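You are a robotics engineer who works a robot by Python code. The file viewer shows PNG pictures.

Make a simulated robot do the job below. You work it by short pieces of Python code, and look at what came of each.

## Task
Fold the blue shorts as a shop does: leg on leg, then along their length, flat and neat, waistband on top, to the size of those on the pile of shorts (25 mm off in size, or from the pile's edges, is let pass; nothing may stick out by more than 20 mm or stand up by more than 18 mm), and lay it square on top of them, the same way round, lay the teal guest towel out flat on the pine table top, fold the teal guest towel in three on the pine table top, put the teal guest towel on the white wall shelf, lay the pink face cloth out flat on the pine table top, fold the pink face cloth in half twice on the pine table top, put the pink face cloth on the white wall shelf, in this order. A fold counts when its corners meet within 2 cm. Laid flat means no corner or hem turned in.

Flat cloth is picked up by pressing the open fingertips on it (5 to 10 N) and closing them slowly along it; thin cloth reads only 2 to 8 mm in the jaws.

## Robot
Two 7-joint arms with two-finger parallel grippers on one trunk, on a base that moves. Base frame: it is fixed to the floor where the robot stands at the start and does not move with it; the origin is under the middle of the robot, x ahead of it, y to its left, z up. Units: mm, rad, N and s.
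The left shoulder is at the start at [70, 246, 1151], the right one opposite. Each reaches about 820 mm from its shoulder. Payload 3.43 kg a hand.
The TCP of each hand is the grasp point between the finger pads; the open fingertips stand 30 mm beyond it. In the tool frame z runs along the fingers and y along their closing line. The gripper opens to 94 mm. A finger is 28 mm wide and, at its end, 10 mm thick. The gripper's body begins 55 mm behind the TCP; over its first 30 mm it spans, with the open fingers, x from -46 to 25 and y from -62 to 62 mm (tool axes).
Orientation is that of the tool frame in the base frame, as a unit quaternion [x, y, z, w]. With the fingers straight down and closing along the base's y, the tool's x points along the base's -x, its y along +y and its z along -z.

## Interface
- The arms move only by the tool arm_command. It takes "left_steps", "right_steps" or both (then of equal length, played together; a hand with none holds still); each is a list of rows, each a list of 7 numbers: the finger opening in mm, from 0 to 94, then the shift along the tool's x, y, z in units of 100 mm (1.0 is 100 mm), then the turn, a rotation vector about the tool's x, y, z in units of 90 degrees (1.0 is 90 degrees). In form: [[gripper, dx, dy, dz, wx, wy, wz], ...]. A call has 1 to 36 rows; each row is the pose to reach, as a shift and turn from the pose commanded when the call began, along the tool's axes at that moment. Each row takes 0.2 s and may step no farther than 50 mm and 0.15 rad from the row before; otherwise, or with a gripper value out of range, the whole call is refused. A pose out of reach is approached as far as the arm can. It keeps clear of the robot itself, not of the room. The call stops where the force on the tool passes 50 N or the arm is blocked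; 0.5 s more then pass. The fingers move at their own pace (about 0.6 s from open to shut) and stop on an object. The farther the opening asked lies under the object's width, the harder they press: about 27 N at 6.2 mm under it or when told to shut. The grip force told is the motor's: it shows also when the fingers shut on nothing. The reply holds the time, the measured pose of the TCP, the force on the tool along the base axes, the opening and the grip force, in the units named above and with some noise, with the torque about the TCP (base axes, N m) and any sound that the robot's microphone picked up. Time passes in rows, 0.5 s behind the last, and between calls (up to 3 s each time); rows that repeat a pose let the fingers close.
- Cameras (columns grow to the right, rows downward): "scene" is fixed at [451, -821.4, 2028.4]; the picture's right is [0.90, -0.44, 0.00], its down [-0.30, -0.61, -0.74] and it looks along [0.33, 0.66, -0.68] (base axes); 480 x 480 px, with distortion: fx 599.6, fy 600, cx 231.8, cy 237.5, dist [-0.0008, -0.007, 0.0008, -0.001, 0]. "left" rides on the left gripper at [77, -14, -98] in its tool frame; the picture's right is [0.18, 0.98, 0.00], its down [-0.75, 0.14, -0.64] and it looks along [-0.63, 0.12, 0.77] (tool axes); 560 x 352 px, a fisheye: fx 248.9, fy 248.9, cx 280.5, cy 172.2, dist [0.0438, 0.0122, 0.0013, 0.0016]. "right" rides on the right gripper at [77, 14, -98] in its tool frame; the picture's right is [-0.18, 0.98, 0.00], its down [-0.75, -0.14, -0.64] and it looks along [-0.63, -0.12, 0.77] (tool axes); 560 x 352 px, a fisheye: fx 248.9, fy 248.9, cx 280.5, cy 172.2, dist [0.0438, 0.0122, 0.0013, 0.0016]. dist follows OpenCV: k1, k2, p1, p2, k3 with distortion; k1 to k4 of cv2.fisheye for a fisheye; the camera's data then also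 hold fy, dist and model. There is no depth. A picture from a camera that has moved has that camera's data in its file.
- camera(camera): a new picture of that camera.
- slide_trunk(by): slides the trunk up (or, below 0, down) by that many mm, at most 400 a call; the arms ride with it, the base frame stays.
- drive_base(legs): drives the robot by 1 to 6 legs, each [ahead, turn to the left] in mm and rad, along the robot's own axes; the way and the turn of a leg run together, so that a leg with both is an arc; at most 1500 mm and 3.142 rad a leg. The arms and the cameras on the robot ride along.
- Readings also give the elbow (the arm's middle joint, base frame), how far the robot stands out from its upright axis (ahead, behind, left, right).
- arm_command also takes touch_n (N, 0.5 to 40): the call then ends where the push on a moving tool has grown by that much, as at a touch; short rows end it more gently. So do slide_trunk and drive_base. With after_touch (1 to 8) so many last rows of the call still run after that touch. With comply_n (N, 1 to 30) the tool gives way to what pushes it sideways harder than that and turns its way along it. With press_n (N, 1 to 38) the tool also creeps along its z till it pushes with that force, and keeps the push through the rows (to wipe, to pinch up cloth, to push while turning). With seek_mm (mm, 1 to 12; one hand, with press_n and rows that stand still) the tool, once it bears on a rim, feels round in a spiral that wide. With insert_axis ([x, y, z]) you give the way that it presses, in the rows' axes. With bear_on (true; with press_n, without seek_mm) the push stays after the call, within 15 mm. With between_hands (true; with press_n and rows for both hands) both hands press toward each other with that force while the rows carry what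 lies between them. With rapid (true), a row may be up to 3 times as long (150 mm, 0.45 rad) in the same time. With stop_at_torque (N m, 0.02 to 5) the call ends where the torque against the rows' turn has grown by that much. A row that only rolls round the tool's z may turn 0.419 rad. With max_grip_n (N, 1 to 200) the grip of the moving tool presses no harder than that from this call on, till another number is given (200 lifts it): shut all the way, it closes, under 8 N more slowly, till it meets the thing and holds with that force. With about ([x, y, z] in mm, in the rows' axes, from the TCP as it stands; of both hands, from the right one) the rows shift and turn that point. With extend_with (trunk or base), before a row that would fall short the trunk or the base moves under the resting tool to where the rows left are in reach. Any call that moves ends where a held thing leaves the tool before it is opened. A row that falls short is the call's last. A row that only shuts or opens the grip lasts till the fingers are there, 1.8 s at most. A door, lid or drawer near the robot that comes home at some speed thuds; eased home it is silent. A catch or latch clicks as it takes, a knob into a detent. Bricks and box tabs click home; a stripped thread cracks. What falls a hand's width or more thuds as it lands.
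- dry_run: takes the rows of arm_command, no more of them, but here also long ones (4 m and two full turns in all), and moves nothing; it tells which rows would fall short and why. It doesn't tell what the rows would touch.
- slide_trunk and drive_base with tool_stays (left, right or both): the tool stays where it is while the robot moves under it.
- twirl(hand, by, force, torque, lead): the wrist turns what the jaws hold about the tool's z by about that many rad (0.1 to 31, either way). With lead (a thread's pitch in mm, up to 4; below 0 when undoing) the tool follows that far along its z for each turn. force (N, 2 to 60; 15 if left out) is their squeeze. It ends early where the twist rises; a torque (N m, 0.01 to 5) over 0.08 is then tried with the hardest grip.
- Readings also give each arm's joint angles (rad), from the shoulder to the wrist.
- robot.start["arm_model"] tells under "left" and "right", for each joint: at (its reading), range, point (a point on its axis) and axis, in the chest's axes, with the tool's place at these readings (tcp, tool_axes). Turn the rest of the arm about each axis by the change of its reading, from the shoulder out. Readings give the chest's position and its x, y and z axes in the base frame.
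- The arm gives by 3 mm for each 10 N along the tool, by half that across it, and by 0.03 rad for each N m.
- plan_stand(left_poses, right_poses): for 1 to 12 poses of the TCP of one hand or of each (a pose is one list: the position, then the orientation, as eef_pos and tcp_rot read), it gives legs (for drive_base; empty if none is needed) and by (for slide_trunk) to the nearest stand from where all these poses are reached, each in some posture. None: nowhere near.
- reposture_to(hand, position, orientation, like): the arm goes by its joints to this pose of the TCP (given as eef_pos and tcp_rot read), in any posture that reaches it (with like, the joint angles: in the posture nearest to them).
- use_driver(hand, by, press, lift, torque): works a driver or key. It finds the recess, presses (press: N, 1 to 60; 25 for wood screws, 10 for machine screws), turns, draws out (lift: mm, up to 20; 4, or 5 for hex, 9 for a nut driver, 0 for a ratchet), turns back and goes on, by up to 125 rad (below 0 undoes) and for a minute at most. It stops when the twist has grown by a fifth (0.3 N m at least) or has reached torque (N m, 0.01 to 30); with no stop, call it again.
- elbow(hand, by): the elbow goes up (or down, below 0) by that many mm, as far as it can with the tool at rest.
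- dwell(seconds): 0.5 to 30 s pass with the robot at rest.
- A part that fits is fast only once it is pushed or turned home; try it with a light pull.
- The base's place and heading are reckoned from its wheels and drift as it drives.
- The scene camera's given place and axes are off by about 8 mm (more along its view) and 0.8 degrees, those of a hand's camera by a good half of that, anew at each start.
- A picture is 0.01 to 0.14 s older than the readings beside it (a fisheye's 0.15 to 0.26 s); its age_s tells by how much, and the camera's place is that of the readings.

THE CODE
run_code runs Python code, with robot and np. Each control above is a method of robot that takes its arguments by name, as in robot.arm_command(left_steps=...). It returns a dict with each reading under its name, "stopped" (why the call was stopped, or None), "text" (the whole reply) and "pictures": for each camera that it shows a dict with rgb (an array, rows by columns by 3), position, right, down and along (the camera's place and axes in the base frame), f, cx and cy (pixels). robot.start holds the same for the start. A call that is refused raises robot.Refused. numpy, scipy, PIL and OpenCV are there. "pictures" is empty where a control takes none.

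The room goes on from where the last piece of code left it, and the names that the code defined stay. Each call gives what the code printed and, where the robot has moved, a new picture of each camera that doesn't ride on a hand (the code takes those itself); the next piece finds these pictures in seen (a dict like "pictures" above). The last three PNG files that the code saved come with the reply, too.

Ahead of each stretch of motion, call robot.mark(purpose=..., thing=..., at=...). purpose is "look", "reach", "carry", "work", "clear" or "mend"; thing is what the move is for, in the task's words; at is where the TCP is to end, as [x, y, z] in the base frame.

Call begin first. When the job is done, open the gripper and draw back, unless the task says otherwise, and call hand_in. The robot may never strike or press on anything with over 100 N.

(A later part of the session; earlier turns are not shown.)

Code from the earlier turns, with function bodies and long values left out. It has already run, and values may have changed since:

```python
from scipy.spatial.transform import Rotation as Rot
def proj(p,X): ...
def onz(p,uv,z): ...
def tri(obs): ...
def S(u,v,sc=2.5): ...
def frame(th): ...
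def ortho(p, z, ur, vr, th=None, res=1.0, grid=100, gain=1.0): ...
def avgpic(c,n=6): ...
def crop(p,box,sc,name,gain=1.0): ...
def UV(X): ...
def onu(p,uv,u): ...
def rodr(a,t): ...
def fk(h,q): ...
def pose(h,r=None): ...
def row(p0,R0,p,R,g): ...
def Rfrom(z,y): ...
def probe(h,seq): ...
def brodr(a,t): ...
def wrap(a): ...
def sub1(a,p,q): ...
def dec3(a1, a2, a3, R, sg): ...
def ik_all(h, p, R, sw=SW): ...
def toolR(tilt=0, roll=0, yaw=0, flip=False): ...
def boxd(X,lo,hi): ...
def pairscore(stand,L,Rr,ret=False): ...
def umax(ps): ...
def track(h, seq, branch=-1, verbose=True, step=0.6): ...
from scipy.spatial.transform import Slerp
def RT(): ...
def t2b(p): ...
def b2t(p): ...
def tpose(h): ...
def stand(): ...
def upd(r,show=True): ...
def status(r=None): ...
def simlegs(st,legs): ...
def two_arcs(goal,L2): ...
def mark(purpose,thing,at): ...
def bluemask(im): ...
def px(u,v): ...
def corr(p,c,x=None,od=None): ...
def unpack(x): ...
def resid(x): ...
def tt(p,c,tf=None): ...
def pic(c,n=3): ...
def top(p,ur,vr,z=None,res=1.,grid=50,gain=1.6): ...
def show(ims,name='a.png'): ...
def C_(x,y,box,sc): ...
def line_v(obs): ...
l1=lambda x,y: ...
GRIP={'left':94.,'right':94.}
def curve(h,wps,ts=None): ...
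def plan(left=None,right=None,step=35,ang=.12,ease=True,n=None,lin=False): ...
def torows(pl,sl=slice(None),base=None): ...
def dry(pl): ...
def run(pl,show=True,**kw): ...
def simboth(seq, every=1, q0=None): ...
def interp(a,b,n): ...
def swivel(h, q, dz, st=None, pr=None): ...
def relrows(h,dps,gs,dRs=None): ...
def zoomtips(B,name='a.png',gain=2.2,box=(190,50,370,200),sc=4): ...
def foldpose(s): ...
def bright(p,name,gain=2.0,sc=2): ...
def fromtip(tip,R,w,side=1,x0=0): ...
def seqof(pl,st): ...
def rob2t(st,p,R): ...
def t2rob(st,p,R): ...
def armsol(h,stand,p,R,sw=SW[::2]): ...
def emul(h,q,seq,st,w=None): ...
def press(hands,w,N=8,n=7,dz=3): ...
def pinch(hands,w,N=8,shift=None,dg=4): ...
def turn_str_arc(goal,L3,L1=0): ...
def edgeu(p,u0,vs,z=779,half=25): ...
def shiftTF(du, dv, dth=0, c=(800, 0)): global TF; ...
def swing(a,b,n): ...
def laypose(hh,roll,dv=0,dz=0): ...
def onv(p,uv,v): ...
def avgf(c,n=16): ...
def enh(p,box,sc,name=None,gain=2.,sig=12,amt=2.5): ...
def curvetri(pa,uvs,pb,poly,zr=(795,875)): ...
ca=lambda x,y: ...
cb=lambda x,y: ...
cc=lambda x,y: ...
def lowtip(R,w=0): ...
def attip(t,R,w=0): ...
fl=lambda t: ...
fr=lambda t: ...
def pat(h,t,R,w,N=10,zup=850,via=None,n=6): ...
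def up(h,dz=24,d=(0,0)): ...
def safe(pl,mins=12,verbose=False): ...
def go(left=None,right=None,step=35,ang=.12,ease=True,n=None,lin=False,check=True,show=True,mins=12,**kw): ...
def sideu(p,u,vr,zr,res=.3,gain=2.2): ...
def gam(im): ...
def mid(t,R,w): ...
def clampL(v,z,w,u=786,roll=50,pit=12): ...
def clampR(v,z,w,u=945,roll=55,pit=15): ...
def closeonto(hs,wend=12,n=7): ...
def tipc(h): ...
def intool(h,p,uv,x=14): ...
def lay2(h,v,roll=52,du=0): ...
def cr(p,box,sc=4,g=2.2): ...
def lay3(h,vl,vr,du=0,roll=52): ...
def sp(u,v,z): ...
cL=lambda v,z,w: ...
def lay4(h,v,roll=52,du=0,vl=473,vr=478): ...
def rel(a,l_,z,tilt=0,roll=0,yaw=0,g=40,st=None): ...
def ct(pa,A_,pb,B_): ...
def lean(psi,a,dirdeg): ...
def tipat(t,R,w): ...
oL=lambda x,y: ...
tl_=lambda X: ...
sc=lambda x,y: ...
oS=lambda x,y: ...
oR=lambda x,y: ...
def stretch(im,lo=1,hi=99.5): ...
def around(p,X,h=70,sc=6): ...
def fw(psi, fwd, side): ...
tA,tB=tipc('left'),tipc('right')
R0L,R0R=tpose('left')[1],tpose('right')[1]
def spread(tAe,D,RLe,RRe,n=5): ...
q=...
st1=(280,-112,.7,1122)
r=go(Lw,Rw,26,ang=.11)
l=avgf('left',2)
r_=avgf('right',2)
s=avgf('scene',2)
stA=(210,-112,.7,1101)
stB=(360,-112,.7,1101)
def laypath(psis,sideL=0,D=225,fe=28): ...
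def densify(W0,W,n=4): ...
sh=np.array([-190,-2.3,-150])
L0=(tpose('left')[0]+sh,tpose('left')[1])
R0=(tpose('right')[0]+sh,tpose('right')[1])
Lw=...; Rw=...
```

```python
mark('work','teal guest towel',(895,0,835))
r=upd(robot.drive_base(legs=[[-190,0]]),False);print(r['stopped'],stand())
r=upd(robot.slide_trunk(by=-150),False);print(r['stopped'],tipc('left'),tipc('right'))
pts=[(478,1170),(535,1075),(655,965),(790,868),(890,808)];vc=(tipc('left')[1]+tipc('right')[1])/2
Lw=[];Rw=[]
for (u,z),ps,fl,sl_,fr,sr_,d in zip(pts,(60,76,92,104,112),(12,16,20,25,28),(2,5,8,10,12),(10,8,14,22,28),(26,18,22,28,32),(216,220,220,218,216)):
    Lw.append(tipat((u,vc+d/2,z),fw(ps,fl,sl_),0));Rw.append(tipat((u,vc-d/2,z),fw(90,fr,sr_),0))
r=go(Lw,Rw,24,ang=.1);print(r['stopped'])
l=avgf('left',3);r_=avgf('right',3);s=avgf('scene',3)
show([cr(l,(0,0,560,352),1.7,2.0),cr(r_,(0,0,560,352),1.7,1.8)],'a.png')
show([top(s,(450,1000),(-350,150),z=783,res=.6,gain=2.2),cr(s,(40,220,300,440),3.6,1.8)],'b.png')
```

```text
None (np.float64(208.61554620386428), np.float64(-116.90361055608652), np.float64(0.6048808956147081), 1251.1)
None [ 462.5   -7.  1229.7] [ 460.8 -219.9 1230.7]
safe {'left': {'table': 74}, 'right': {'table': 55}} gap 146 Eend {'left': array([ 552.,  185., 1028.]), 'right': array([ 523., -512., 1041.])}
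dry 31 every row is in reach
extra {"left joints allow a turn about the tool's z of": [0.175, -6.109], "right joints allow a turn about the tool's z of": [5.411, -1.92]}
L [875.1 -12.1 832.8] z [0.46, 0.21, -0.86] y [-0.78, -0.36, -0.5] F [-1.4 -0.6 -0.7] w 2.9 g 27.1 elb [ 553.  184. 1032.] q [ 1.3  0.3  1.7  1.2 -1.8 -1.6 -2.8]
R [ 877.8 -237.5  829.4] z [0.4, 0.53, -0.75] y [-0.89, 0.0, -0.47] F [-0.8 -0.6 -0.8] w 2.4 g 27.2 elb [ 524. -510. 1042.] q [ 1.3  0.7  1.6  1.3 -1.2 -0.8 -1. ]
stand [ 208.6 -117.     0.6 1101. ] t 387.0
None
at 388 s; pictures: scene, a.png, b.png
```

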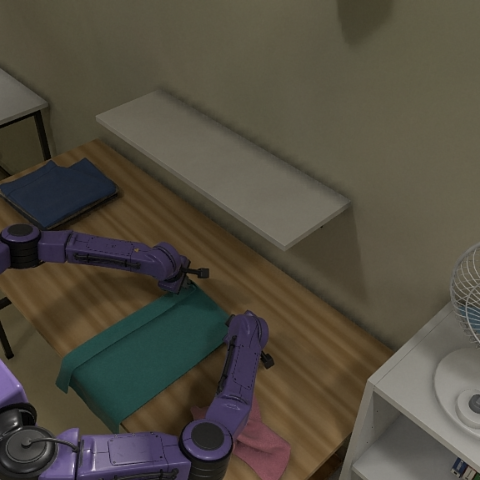

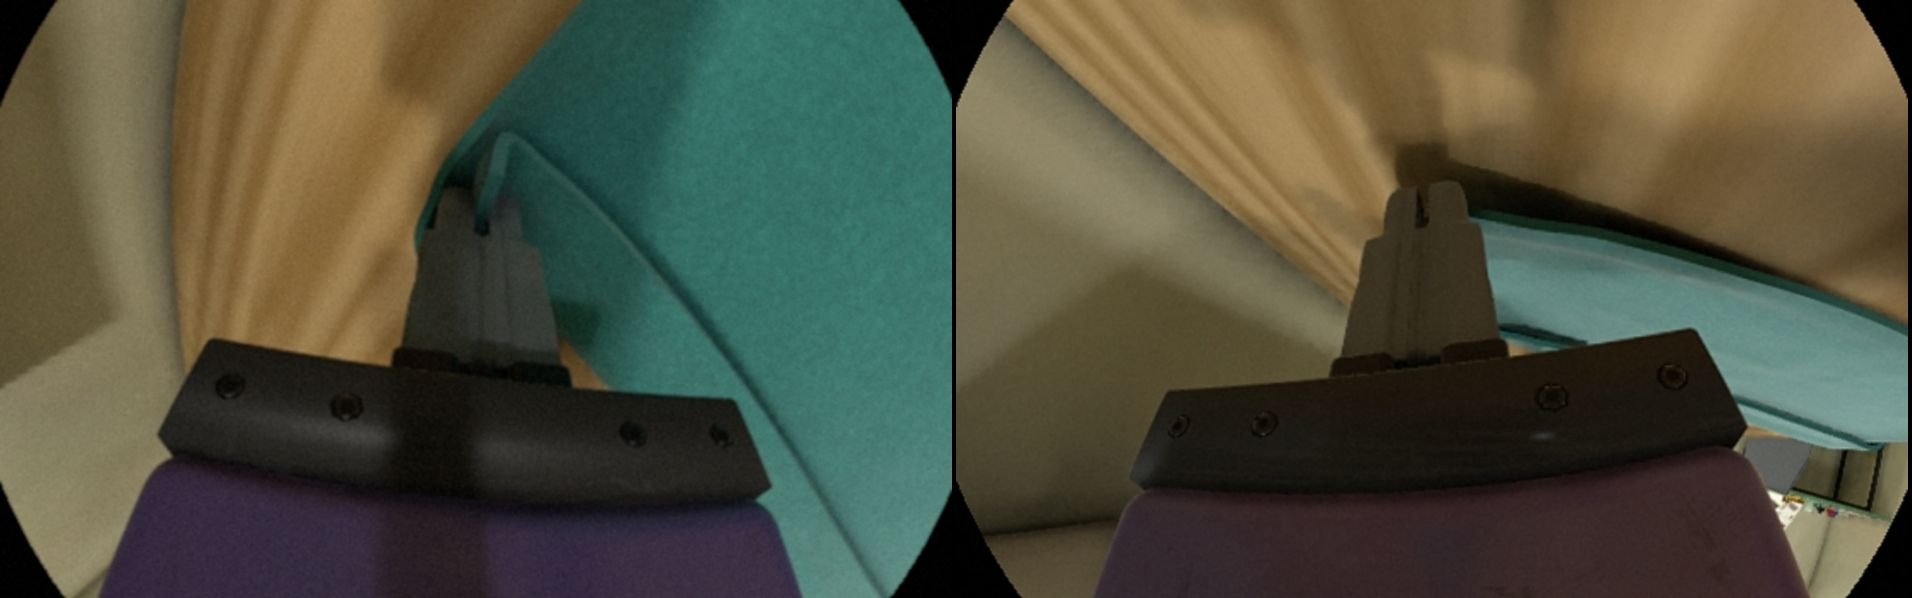

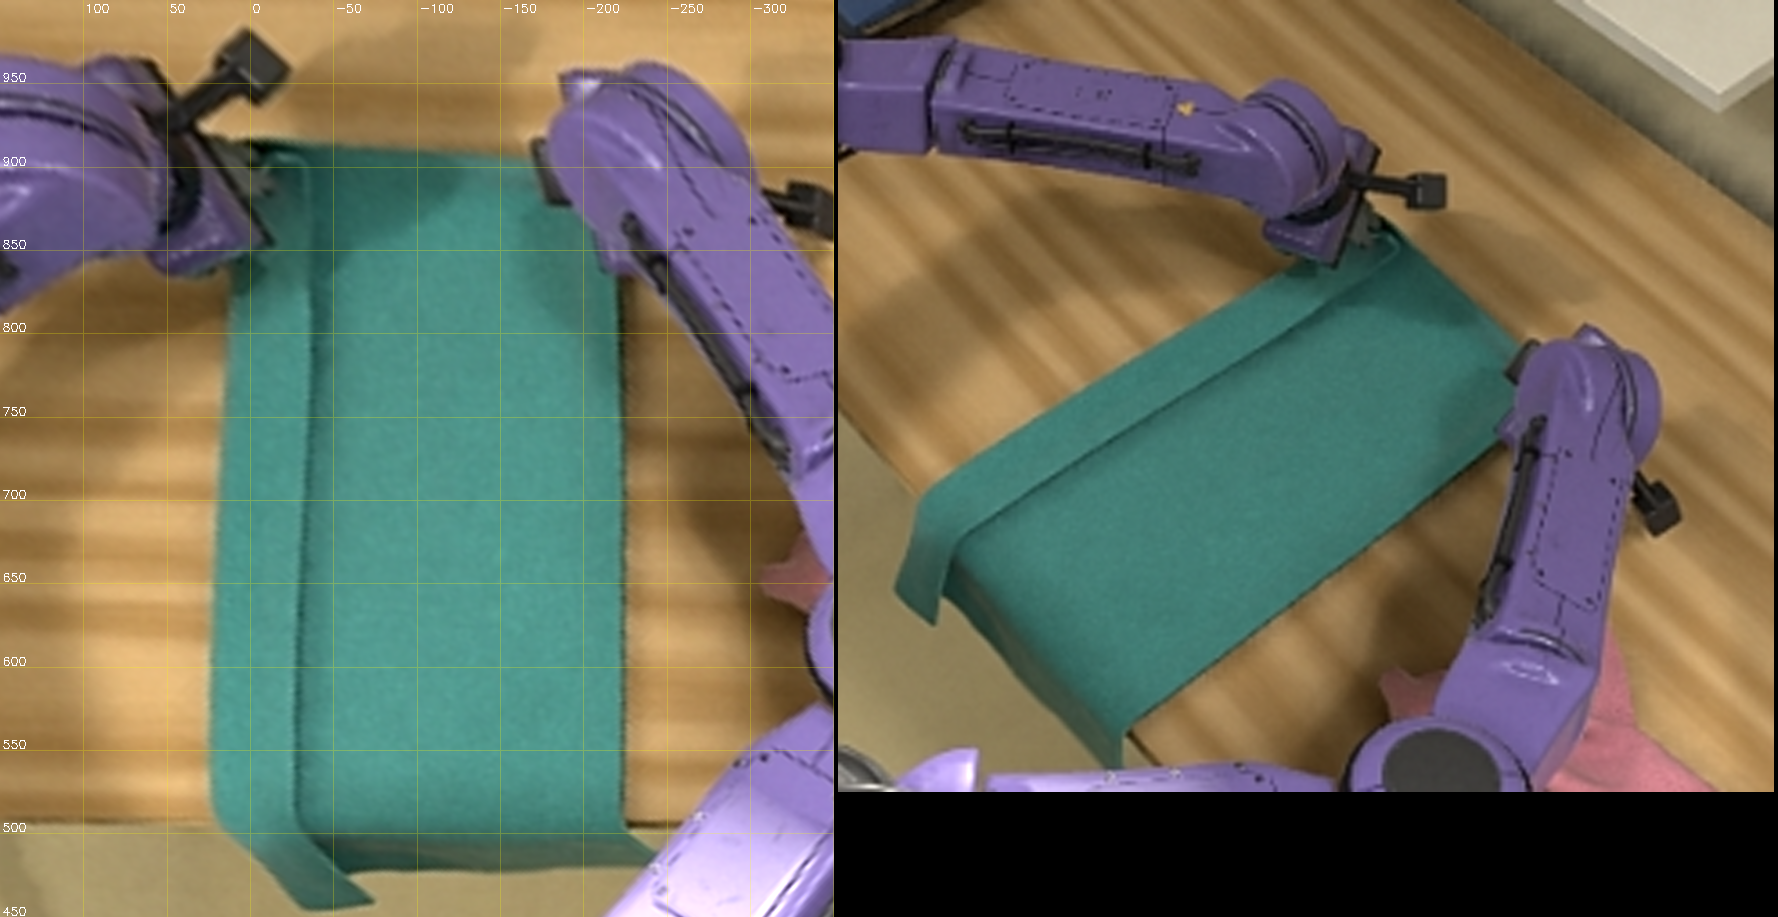

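```python
mark('work','teal guest towel',tpose('left')[0]+[160,0,0])
r=upd(robot.drive_base(legs=[[160,0]]));print(r['stopped'],tipc('left'),tipc('right'))
l=avgf('left',3);r_=avgf('right',3);s=avgf('scene',3)
show([cr(l,(0,0,560,352),1.7,2.0),cr(r_,(0,0,560,352),1.7,1.8)],'a.png')
show([top(s,(480,1150),(-350,150),z=783,res=.7,gain=2.2),top(l,(700,1150),(-300,150),z=785,res=.6,gain=2.2)],'b.png')
```

```text
L [1035.6   -8.7  833.5] z [0.46, 0.21, -0.86] y [-0.78, -0.37, -0.5] F [-1.1 -0.7 -0.9] w 2.9 g 27.4 elb [ 714.  189. 1032.] q [ 1.3  0.3  1.7  1.2 -1.8 -1.6 -2.8]
R [1038.4 -234.7  829.9] z [0.4, 0.53, -0.75] y [-0.88, 0.0, -0.47] F [-0.8 -0.8 -0.8] w 2.4 g 26.6 elb [ 684. -508. 1042.] q [ 1.3  0.7  1.6  1.3 -1.2 -0.8 -1. ]
stand [ 371.3 -110.9    0.5 1101.2] t 390.0
None [1049.5   -2.6  807.6] [1050.3 -218.9  807.3]
at 390 s; pictures: scene, a.png, b.png
```

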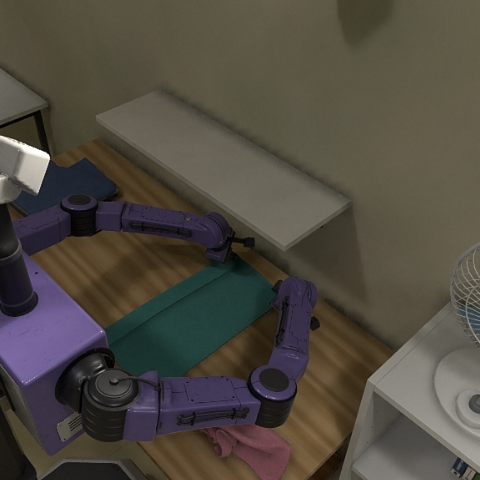

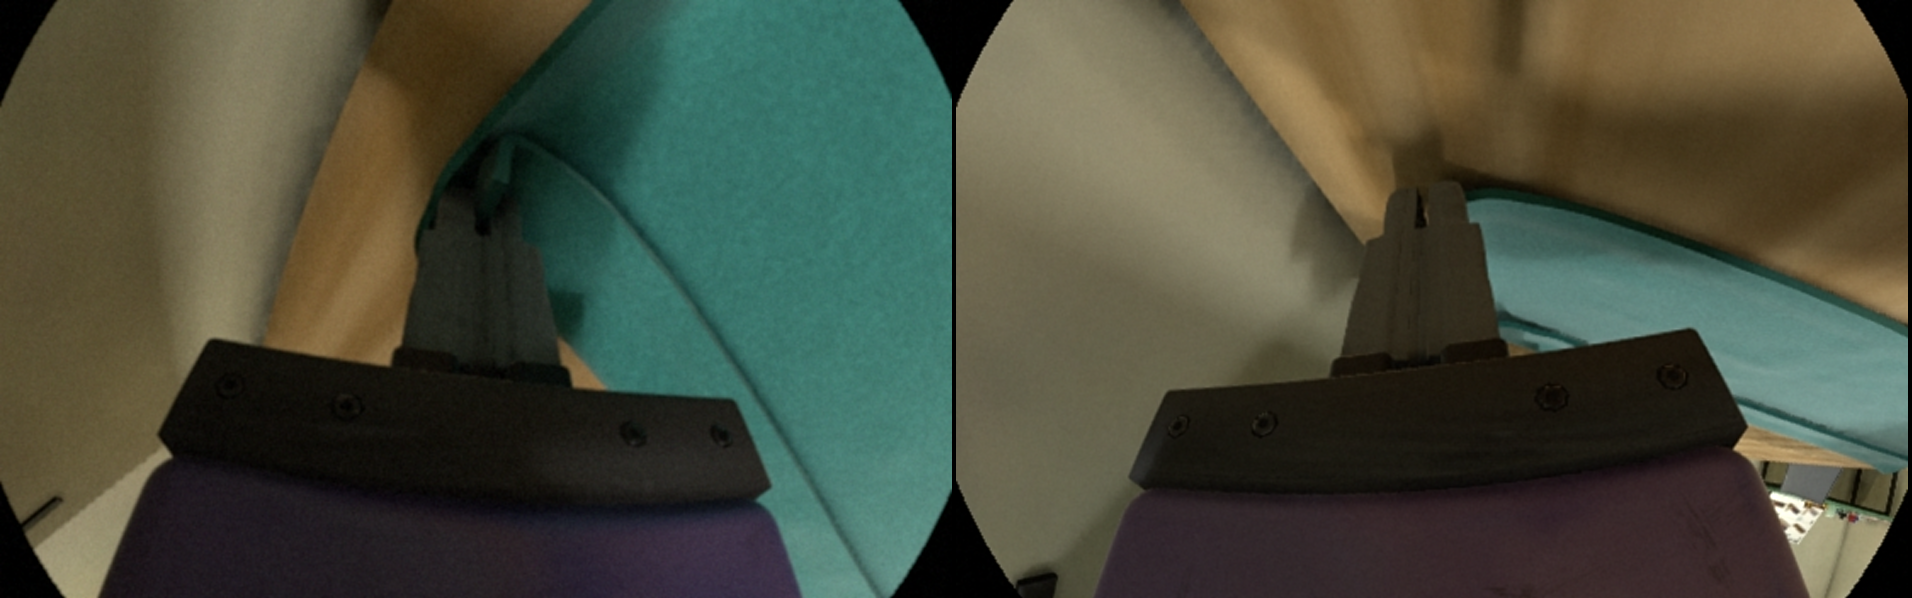

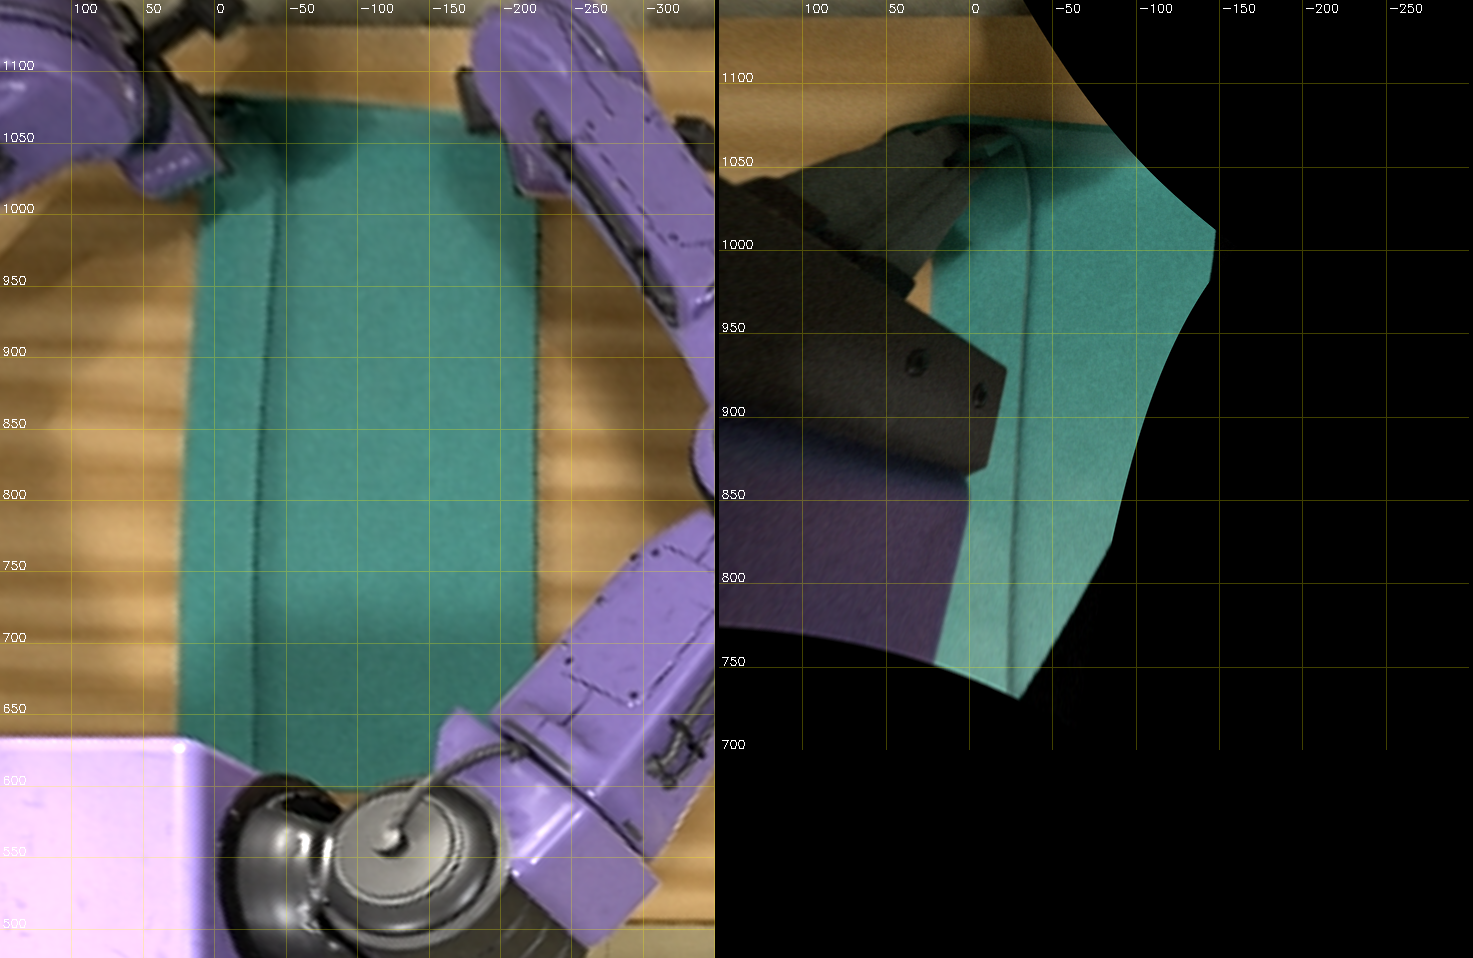

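```python
p,R=tpose('left');print(p+lowtip(R,3))
mark('mend','teal guest towel',p+[-15,100,-5])
d=[(0,3,-3),(0,8,-6),(-1,16,-7),(-3,28,-7),(-6,42,-7),(-9,56,-7),(-12,70,-7),(-14,84,-7),(-15,96,-6),(-16,104,-2)]
r=upd(robot.arm_command(left_steps=relrows('left',d,[12]*len(d))));GRIP['left']=12;print(r['stopped'])
l=avgf('left',3);r_=avgf('right',3);s=avgf('scene',3)
show([cr(l,(0,0,560,352),1.7,2.0),cr(r_,(0,0,560,352),1.7,1.8)],'a.png')
show([top(s,(480,1150),(-350,150),z=783,res=.7,gain=2.2),top(l,(700,1150),(-300,150),z=785,res=.6,gain=2.2)],'b.png')
```

```text
[1040.5   -6.8  801.8]
extra {"left joints allow a turn about the tool's z of": [0.0, -6.109]}
L [1020.5   95.5  830.9] z [0.46, 0.21, -0.86] y [-0.78, -0.37, -0.5] F [-0.9 -0.8 -1. ] w 11.9 g 0.0 elb [ 682.  276. 1034.] q [ 1.3  0.6  1.7  1.4 -1.8 -1.6 -2.9]
R [1038.9 -234.7  829.5] z [0.4, 0.53, -0.75] y [-0.89, 0.0, -0.46] F [-0.9 -0.5 -0.9] w 2.4 g 27.1 elb [ 684. -509. 1042.] q [ 1.3  0.7  1.6  1.3 -1.2 -0.8 -1. ]
stand [ 371.3 -110.9    0.5 1100.2] t 392.5
None
at 393 s; pictures: scene, a.png, b.png
```

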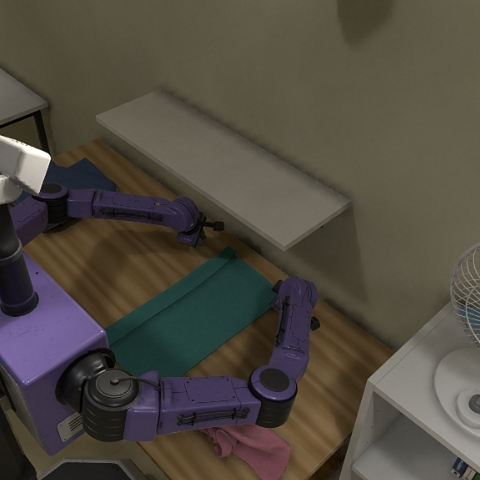

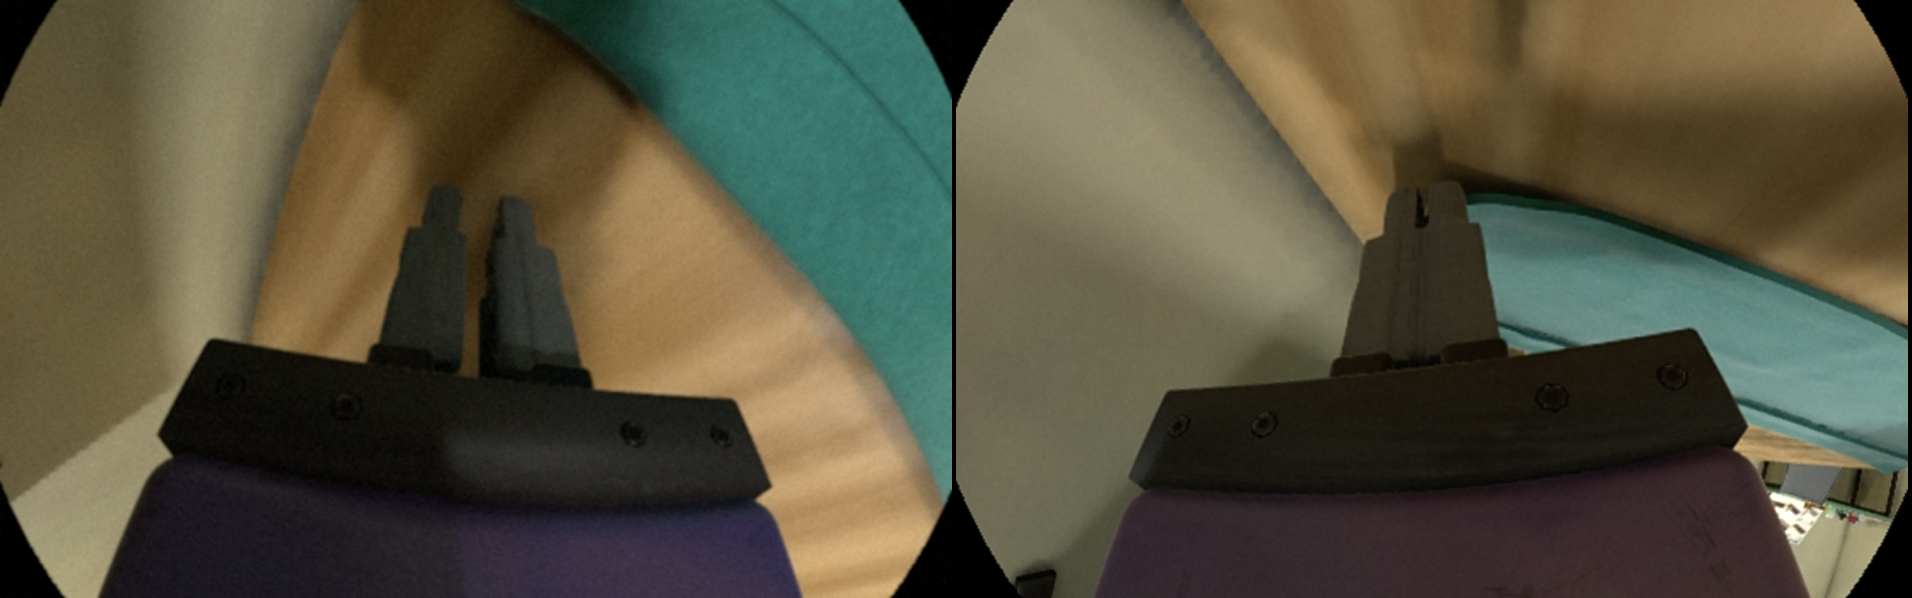

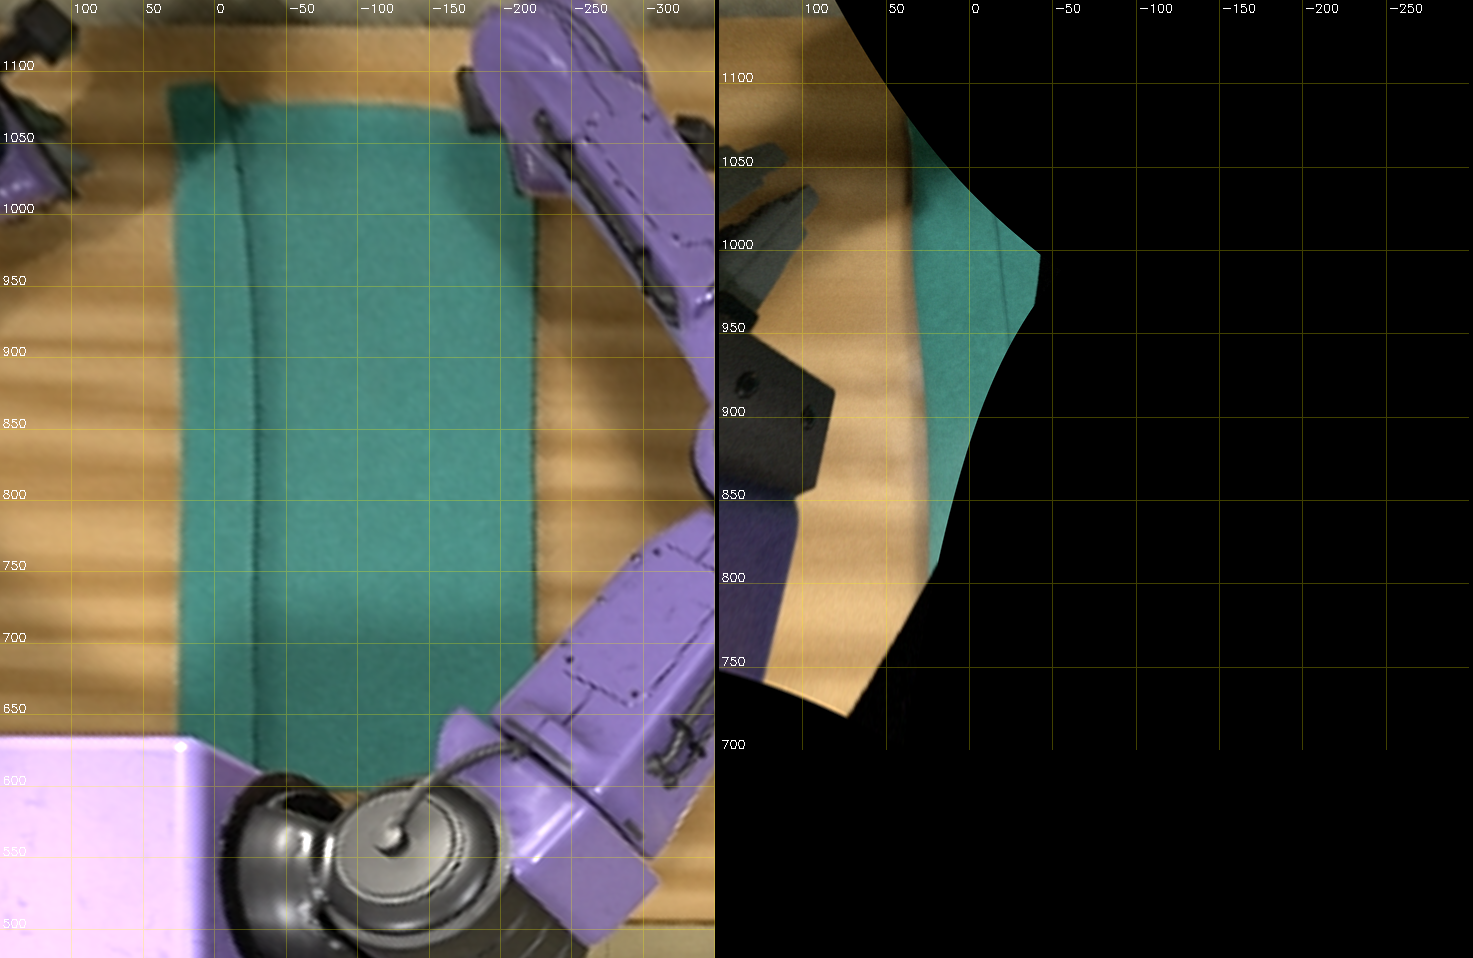

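```python
Rs=toolR(24,flip=True)
t0=np.array([1000,-6,800.])
Lw=[(np.array([1005,70,865.]),fw(140,26,8),8),attip(t0+[0,12,22],fw(172,24,2),4),attip(t0,Rs,4)]
mark('mend','teal guest towel',Lw[-1][0])
r=go(Lw,None,25,ang=.12)
l=avgf('left',4);r_=avgf('right',4)
show([cr(l,(0,0,560,352),1.7,2.4),top(l,(760,1120),(-150,150),z=786,res=.55,gain=2.6)],'a.png')
show([cr(r_,(290,100,560,300),5,2.2)],'b.png')
```

```text
safe {'left': {'shelf': 32, 'table': 73, 'wall': 92}} gap 172 Eend {'left': array([ 697.,  242., 1018.])}
dry 13 every row is in reach
extra {"left joints allow a turn about the tool's z of": [1.222, -4.887]}
L [1000.3   -5.9  833.2] z [0.41, -0.0, -0.91] y [0.0, -1.0, 0.0] F [-0.6 -0.4 -0.5] w 5.0 g 0.1 elb [ 695.  240. 1020.] q [ 1.2  0.5  1.8  1.4 -1.7 -1.6 -1.7]
R [1038.9 -234.7  829.4] z [0.4, 0.53, -0.75] y [-0.89, 0.0, -0.46] F [-0.5 -0.5 -0.9] w 2.4 g 27.1 elb [ 684. -508. 1043.] q [ 1.3  0.7  1.6  1.3 -1.2 -0.8 -1. ]
stand [ 371.3 -110.9    0.5 1102. ] t 395.9
at 396 s; pictures: scene, a.png, b.png
```

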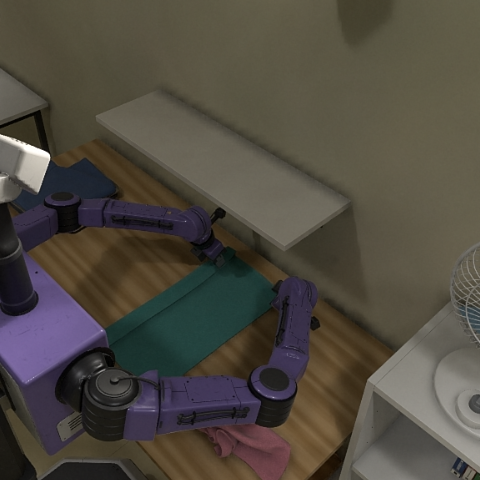

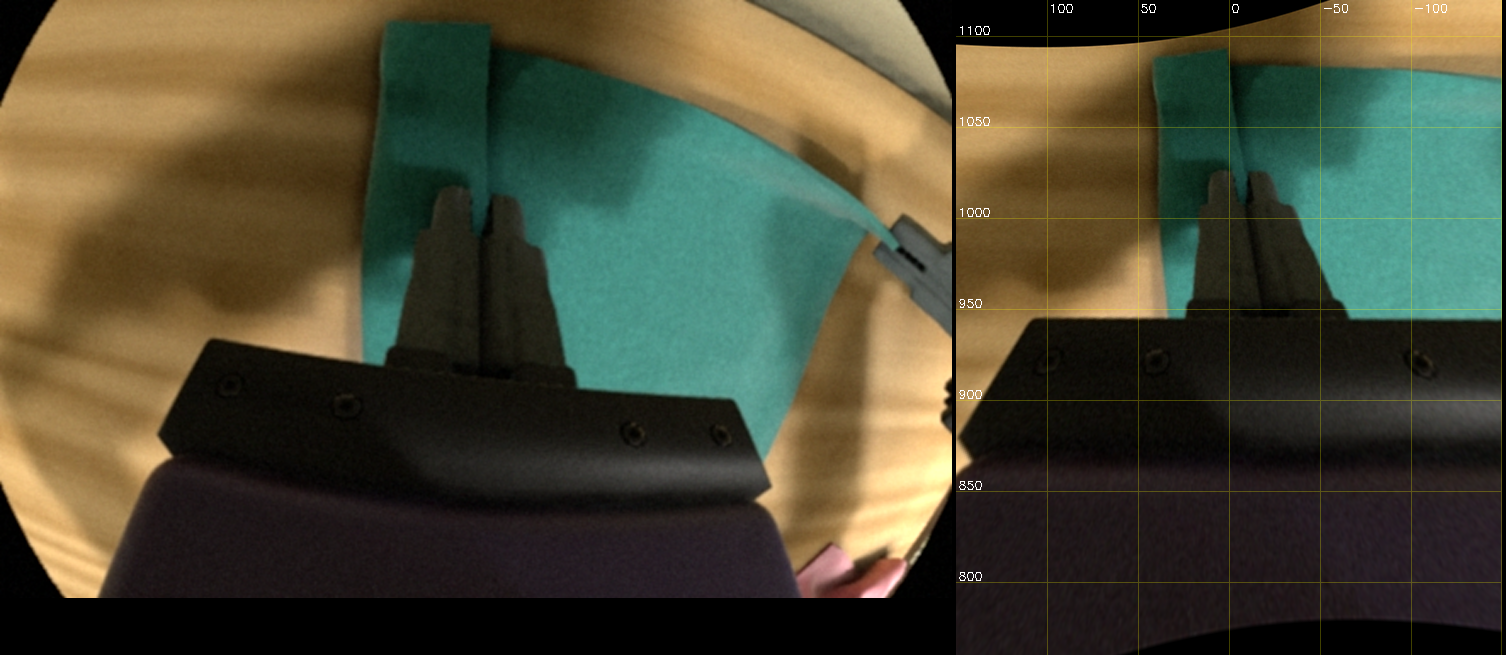

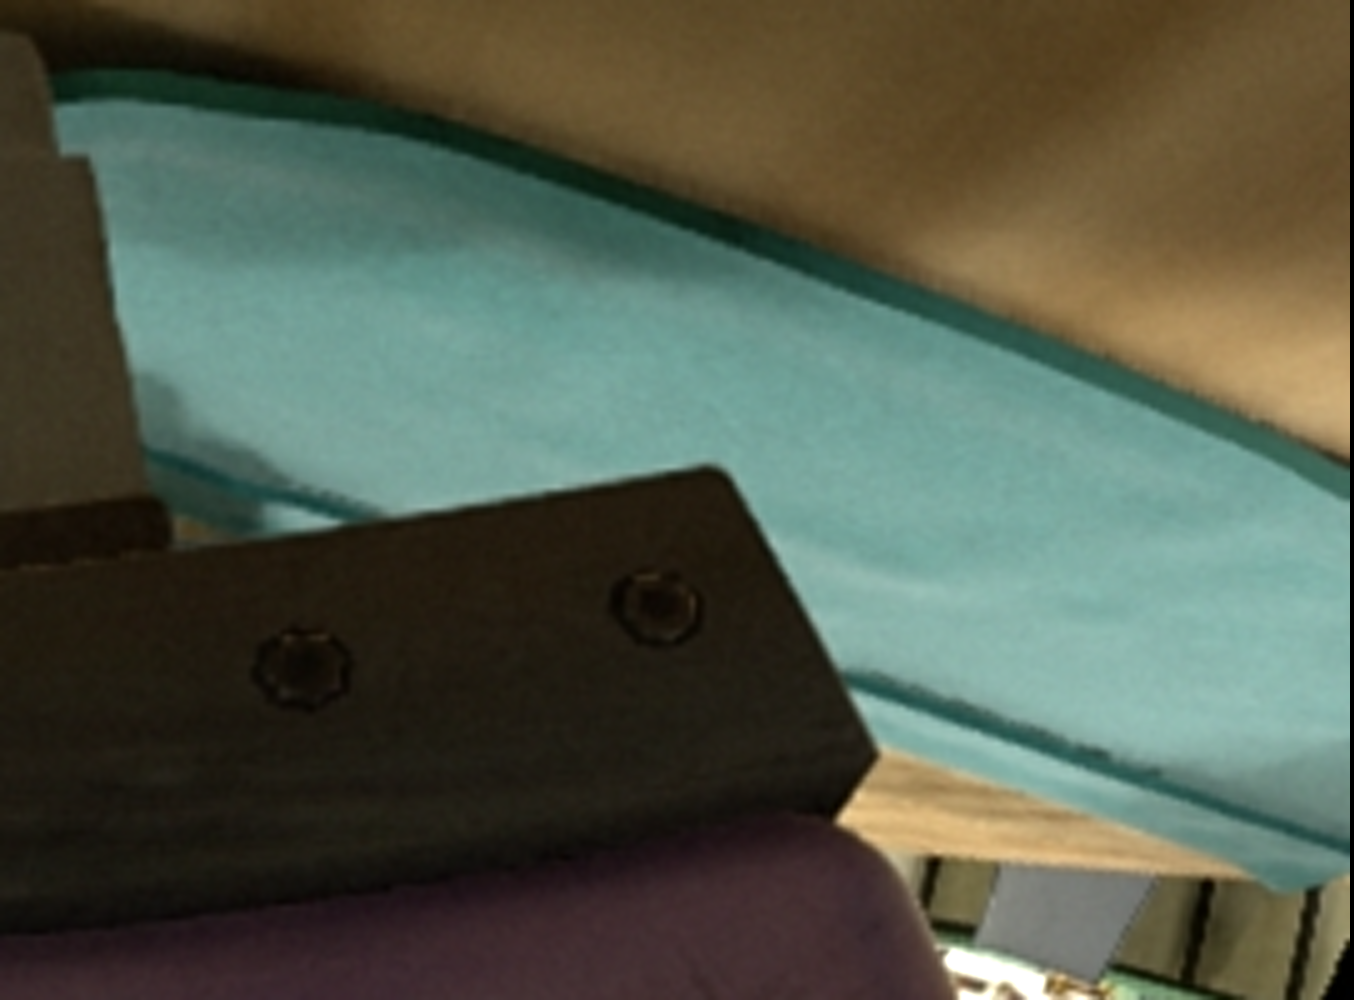

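```python
import inspect
ps=avgf('scene',16);pl_=avgf('left',8);pr_=avgf('right',8)
show([top(ps,(500,1150),(-650,200),res=1.0)],'a.png')
show([np.clip(pl_['rgb']*1.5,0,255).astype(np.uint8)[::-1,::-1],np.clip(pr_['rgb']*1.5,0,255).astype(np.uint8)[::-1,::-1]],'b.png')
show([top(pl_,(560,1140),(-260,140),res=0.8),top(pr_,(560,1140),(-260,140),res=0.8)],'c.png')
print(tpose('left')[0],tpose('right')[0],stand(),GRIP)
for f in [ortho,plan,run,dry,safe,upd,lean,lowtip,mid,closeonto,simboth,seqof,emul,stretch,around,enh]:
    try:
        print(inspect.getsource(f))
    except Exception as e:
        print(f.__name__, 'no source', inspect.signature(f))
```

```text
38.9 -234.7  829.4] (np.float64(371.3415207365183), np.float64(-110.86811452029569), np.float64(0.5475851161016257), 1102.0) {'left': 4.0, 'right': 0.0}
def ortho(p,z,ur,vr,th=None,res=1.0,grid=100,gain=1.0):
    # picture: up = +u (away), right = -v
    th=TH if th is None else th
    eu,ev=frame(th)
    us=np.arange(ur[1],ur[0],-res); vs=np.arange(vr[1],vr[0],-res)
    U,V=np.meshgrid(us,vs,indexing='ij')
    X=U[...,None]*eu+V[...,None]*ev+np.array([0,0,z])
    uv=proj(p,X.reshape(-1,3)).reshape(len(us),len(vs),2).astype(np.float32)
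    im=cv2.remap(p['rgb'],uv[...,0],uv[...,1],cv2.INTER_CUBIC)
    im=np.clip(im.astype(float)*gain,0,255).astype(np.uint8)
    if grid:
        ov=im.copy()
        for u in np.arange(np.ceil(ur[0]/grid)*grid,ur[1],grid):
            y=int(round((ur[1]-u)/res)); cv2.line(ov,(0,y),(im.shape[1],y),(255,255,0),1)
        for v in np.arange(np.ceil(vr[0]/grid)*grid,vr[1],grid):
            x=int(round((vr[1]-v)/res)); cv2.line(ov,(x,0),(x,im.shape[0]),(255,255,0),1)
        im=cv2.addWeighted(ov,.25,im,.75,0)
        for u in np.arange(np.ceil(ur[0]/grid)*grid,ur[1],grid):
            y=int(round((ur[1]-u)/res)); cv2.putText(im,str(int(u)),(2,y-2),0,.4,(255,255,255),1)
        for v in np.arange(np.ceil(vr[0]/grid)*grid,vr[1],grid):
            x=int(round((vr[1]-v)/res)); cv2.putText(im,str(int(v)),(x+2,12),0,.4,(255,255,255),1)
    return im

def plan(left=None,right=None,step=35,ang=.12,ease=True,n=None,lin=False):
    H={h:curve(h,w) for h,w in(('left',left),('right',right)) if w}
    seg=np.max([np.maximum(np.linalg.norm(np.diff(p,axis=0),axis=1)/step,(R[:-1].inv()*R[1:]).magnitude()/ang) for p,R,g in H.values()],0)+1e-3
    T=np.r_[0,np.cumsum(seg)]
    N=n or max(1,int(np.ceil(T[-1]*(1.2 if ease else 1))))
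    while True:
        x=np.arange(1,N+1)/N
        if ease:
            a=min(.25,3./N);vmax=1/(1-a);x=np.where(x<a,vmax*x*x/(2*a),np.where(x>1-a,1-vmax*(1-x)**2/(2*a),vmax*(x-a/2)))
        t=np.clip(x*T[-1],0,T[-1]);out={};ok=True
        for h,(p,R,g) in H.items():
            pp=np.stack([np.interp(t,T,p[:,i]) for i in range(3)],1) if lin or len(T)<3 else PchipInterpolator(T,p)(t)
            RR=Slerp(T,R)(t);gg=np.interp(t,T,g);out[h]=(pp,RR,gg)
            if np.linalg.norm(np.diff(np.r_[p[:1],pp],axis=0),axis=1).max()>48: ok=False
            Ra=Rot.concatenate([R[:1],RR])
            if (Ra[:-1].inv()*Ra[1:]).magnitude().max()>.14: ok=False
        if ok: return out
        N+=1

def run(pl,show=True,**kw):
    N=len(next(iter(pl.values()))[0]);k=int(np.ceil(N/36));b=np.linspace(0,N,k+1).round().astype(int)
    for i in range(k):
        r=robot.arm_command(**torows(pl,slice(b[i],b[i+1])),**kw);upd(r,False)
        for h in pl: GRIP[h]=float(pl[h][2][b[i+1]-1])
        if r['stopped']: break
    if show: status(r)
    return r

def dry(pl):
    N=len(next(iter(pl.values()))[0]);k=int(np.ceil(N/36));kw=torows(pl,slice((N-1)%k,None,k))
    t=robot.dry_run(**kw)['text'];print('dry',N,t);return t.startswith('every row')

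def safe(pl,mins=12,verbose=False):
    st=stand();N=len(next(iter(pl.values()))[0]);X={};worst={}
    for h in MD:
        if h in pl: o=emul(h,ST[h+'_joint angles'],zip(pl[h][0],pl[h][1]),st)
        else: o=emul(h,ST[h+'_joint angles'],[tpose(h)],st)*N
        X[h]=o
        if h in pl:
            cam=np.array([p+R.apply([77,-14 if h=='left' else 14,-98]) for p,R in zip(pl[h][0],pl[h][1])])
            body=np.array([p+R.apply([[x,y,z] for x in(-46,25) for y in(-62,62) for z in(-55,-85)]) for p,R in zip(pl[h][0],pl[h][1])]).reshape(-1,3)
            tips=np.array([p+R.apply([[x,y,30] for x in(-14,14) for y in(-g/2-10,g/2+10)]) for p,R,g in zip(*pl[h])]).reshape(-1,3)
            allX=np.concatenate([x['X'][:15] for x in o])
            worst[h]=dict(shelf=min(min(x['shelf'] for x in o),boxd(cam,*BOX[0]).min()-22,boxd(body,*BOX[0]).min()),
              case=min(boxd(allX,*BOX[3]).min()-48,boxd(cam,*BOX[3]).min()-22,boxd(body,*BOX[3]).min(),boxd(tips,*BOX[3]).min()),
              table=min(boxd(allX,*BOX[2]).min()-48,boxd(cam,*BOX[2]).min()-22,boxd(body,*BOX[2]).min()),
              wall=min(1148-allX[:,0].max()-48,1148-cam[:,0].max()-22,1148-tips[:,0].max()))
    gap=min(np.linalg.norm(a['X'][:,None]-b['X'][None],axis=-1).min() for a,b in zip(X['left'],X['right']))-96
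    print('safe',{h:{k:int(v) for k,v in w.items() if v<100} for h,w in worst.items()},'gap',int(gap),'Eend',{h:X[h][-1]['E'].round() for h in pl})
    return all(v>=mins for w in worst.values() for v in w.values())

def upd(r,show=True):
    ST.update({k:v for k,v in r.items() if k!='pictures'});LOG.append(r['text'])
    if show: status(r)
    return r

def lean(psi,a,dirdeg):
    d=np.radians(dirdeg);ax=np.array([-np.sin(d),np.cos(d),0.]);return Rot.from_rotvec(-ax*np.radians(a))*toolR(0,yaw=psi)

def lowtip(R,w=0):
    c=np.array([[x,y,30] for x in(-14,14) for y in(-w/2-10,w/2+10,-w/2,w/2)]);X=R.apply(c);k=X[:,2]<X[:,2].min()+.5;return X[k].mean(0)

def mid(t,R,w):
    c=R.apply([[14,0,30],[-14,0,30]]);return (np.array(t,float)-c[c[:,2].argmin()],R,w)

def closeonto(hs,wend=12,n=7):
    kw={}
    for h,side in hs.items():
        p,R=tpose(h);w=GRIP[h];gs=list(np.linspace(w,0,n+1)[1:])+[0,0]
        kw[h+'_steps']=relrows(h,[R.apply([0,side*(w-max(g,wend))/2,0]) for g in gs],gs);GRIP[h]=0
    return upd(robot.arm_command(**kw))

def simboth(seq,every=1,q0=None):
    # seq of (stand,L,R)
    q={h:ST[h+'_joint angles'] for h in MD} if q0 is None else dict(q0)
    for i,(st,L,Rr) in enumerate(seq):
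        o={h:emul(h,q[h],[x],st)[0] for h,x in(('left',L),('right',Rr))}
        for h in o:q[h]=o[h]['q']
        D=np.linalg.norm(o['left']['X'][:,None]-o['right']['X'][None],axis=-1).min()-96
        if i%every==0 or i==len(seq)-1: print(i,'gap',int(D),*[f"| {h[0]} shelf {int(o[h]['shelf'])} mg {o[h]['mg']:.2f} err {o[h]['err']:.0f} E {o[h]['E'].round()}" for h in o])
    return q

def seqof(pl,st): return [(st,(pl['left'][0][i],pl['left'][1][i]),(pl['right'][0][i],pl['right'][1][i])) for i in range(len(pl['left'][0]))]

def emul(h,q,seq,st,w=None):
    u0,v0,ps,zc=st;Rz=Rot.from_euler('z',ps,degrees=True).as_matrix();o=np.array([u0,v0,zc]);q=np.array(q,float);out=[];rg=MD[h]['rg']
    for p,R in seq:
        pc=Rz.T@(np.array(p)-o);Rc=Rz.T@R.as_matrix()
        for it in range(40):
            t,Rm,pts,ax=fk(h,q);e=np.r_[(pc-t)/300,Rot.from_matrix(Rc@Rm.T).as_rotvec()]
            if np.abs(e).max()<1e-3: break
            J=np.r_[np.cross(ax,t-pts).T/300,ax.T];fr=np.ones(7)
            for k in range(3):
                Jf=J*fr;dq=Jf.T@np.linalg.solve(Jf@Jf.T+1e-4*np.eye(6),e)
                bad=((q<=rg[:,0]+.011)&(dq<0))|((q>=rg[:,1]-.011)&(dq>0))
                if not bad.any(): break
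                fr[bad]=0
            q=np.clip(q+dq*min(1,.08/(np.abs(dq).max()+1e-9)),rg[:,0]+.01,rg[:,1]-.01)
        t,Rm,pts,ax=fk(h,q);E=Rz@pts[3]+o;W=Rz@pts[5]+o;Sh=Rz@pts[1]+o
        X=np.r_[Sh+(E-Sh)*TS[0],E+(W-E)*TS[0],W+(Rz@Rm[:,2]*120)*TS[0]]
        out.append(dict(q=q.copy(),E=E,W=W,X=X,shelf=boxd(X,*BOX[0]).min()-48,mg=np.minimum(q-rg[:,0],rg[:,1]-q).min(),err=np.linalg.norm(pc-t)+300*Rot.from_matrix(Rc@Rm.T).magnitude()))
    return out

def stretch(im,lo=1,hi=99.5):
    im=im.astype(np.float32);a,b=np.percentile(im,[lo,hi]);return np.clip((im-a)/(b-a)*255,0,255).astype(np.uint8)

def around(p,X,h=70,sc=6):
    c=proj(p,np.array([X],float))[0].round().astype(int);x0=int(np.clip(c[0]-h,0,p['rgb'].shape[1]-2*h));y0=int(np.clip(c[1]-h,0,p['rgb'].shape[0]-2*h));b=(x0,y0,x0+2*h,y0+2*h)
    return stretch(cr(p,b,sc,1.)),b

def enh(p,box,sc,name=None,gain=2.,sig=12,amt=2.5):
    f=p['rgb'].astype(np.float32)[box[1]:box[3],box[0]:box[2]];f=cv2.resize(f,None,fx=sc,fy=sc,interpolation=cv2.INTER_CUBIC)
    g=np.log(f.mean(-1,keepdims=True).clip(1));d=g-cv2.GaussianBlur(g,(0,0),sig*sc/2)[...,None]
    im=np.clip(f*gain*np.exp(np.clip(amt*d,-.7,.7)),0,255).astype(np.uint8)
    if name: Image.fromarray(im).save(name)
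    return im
at 396 s; pictures: a.png, b.png, c.png
```

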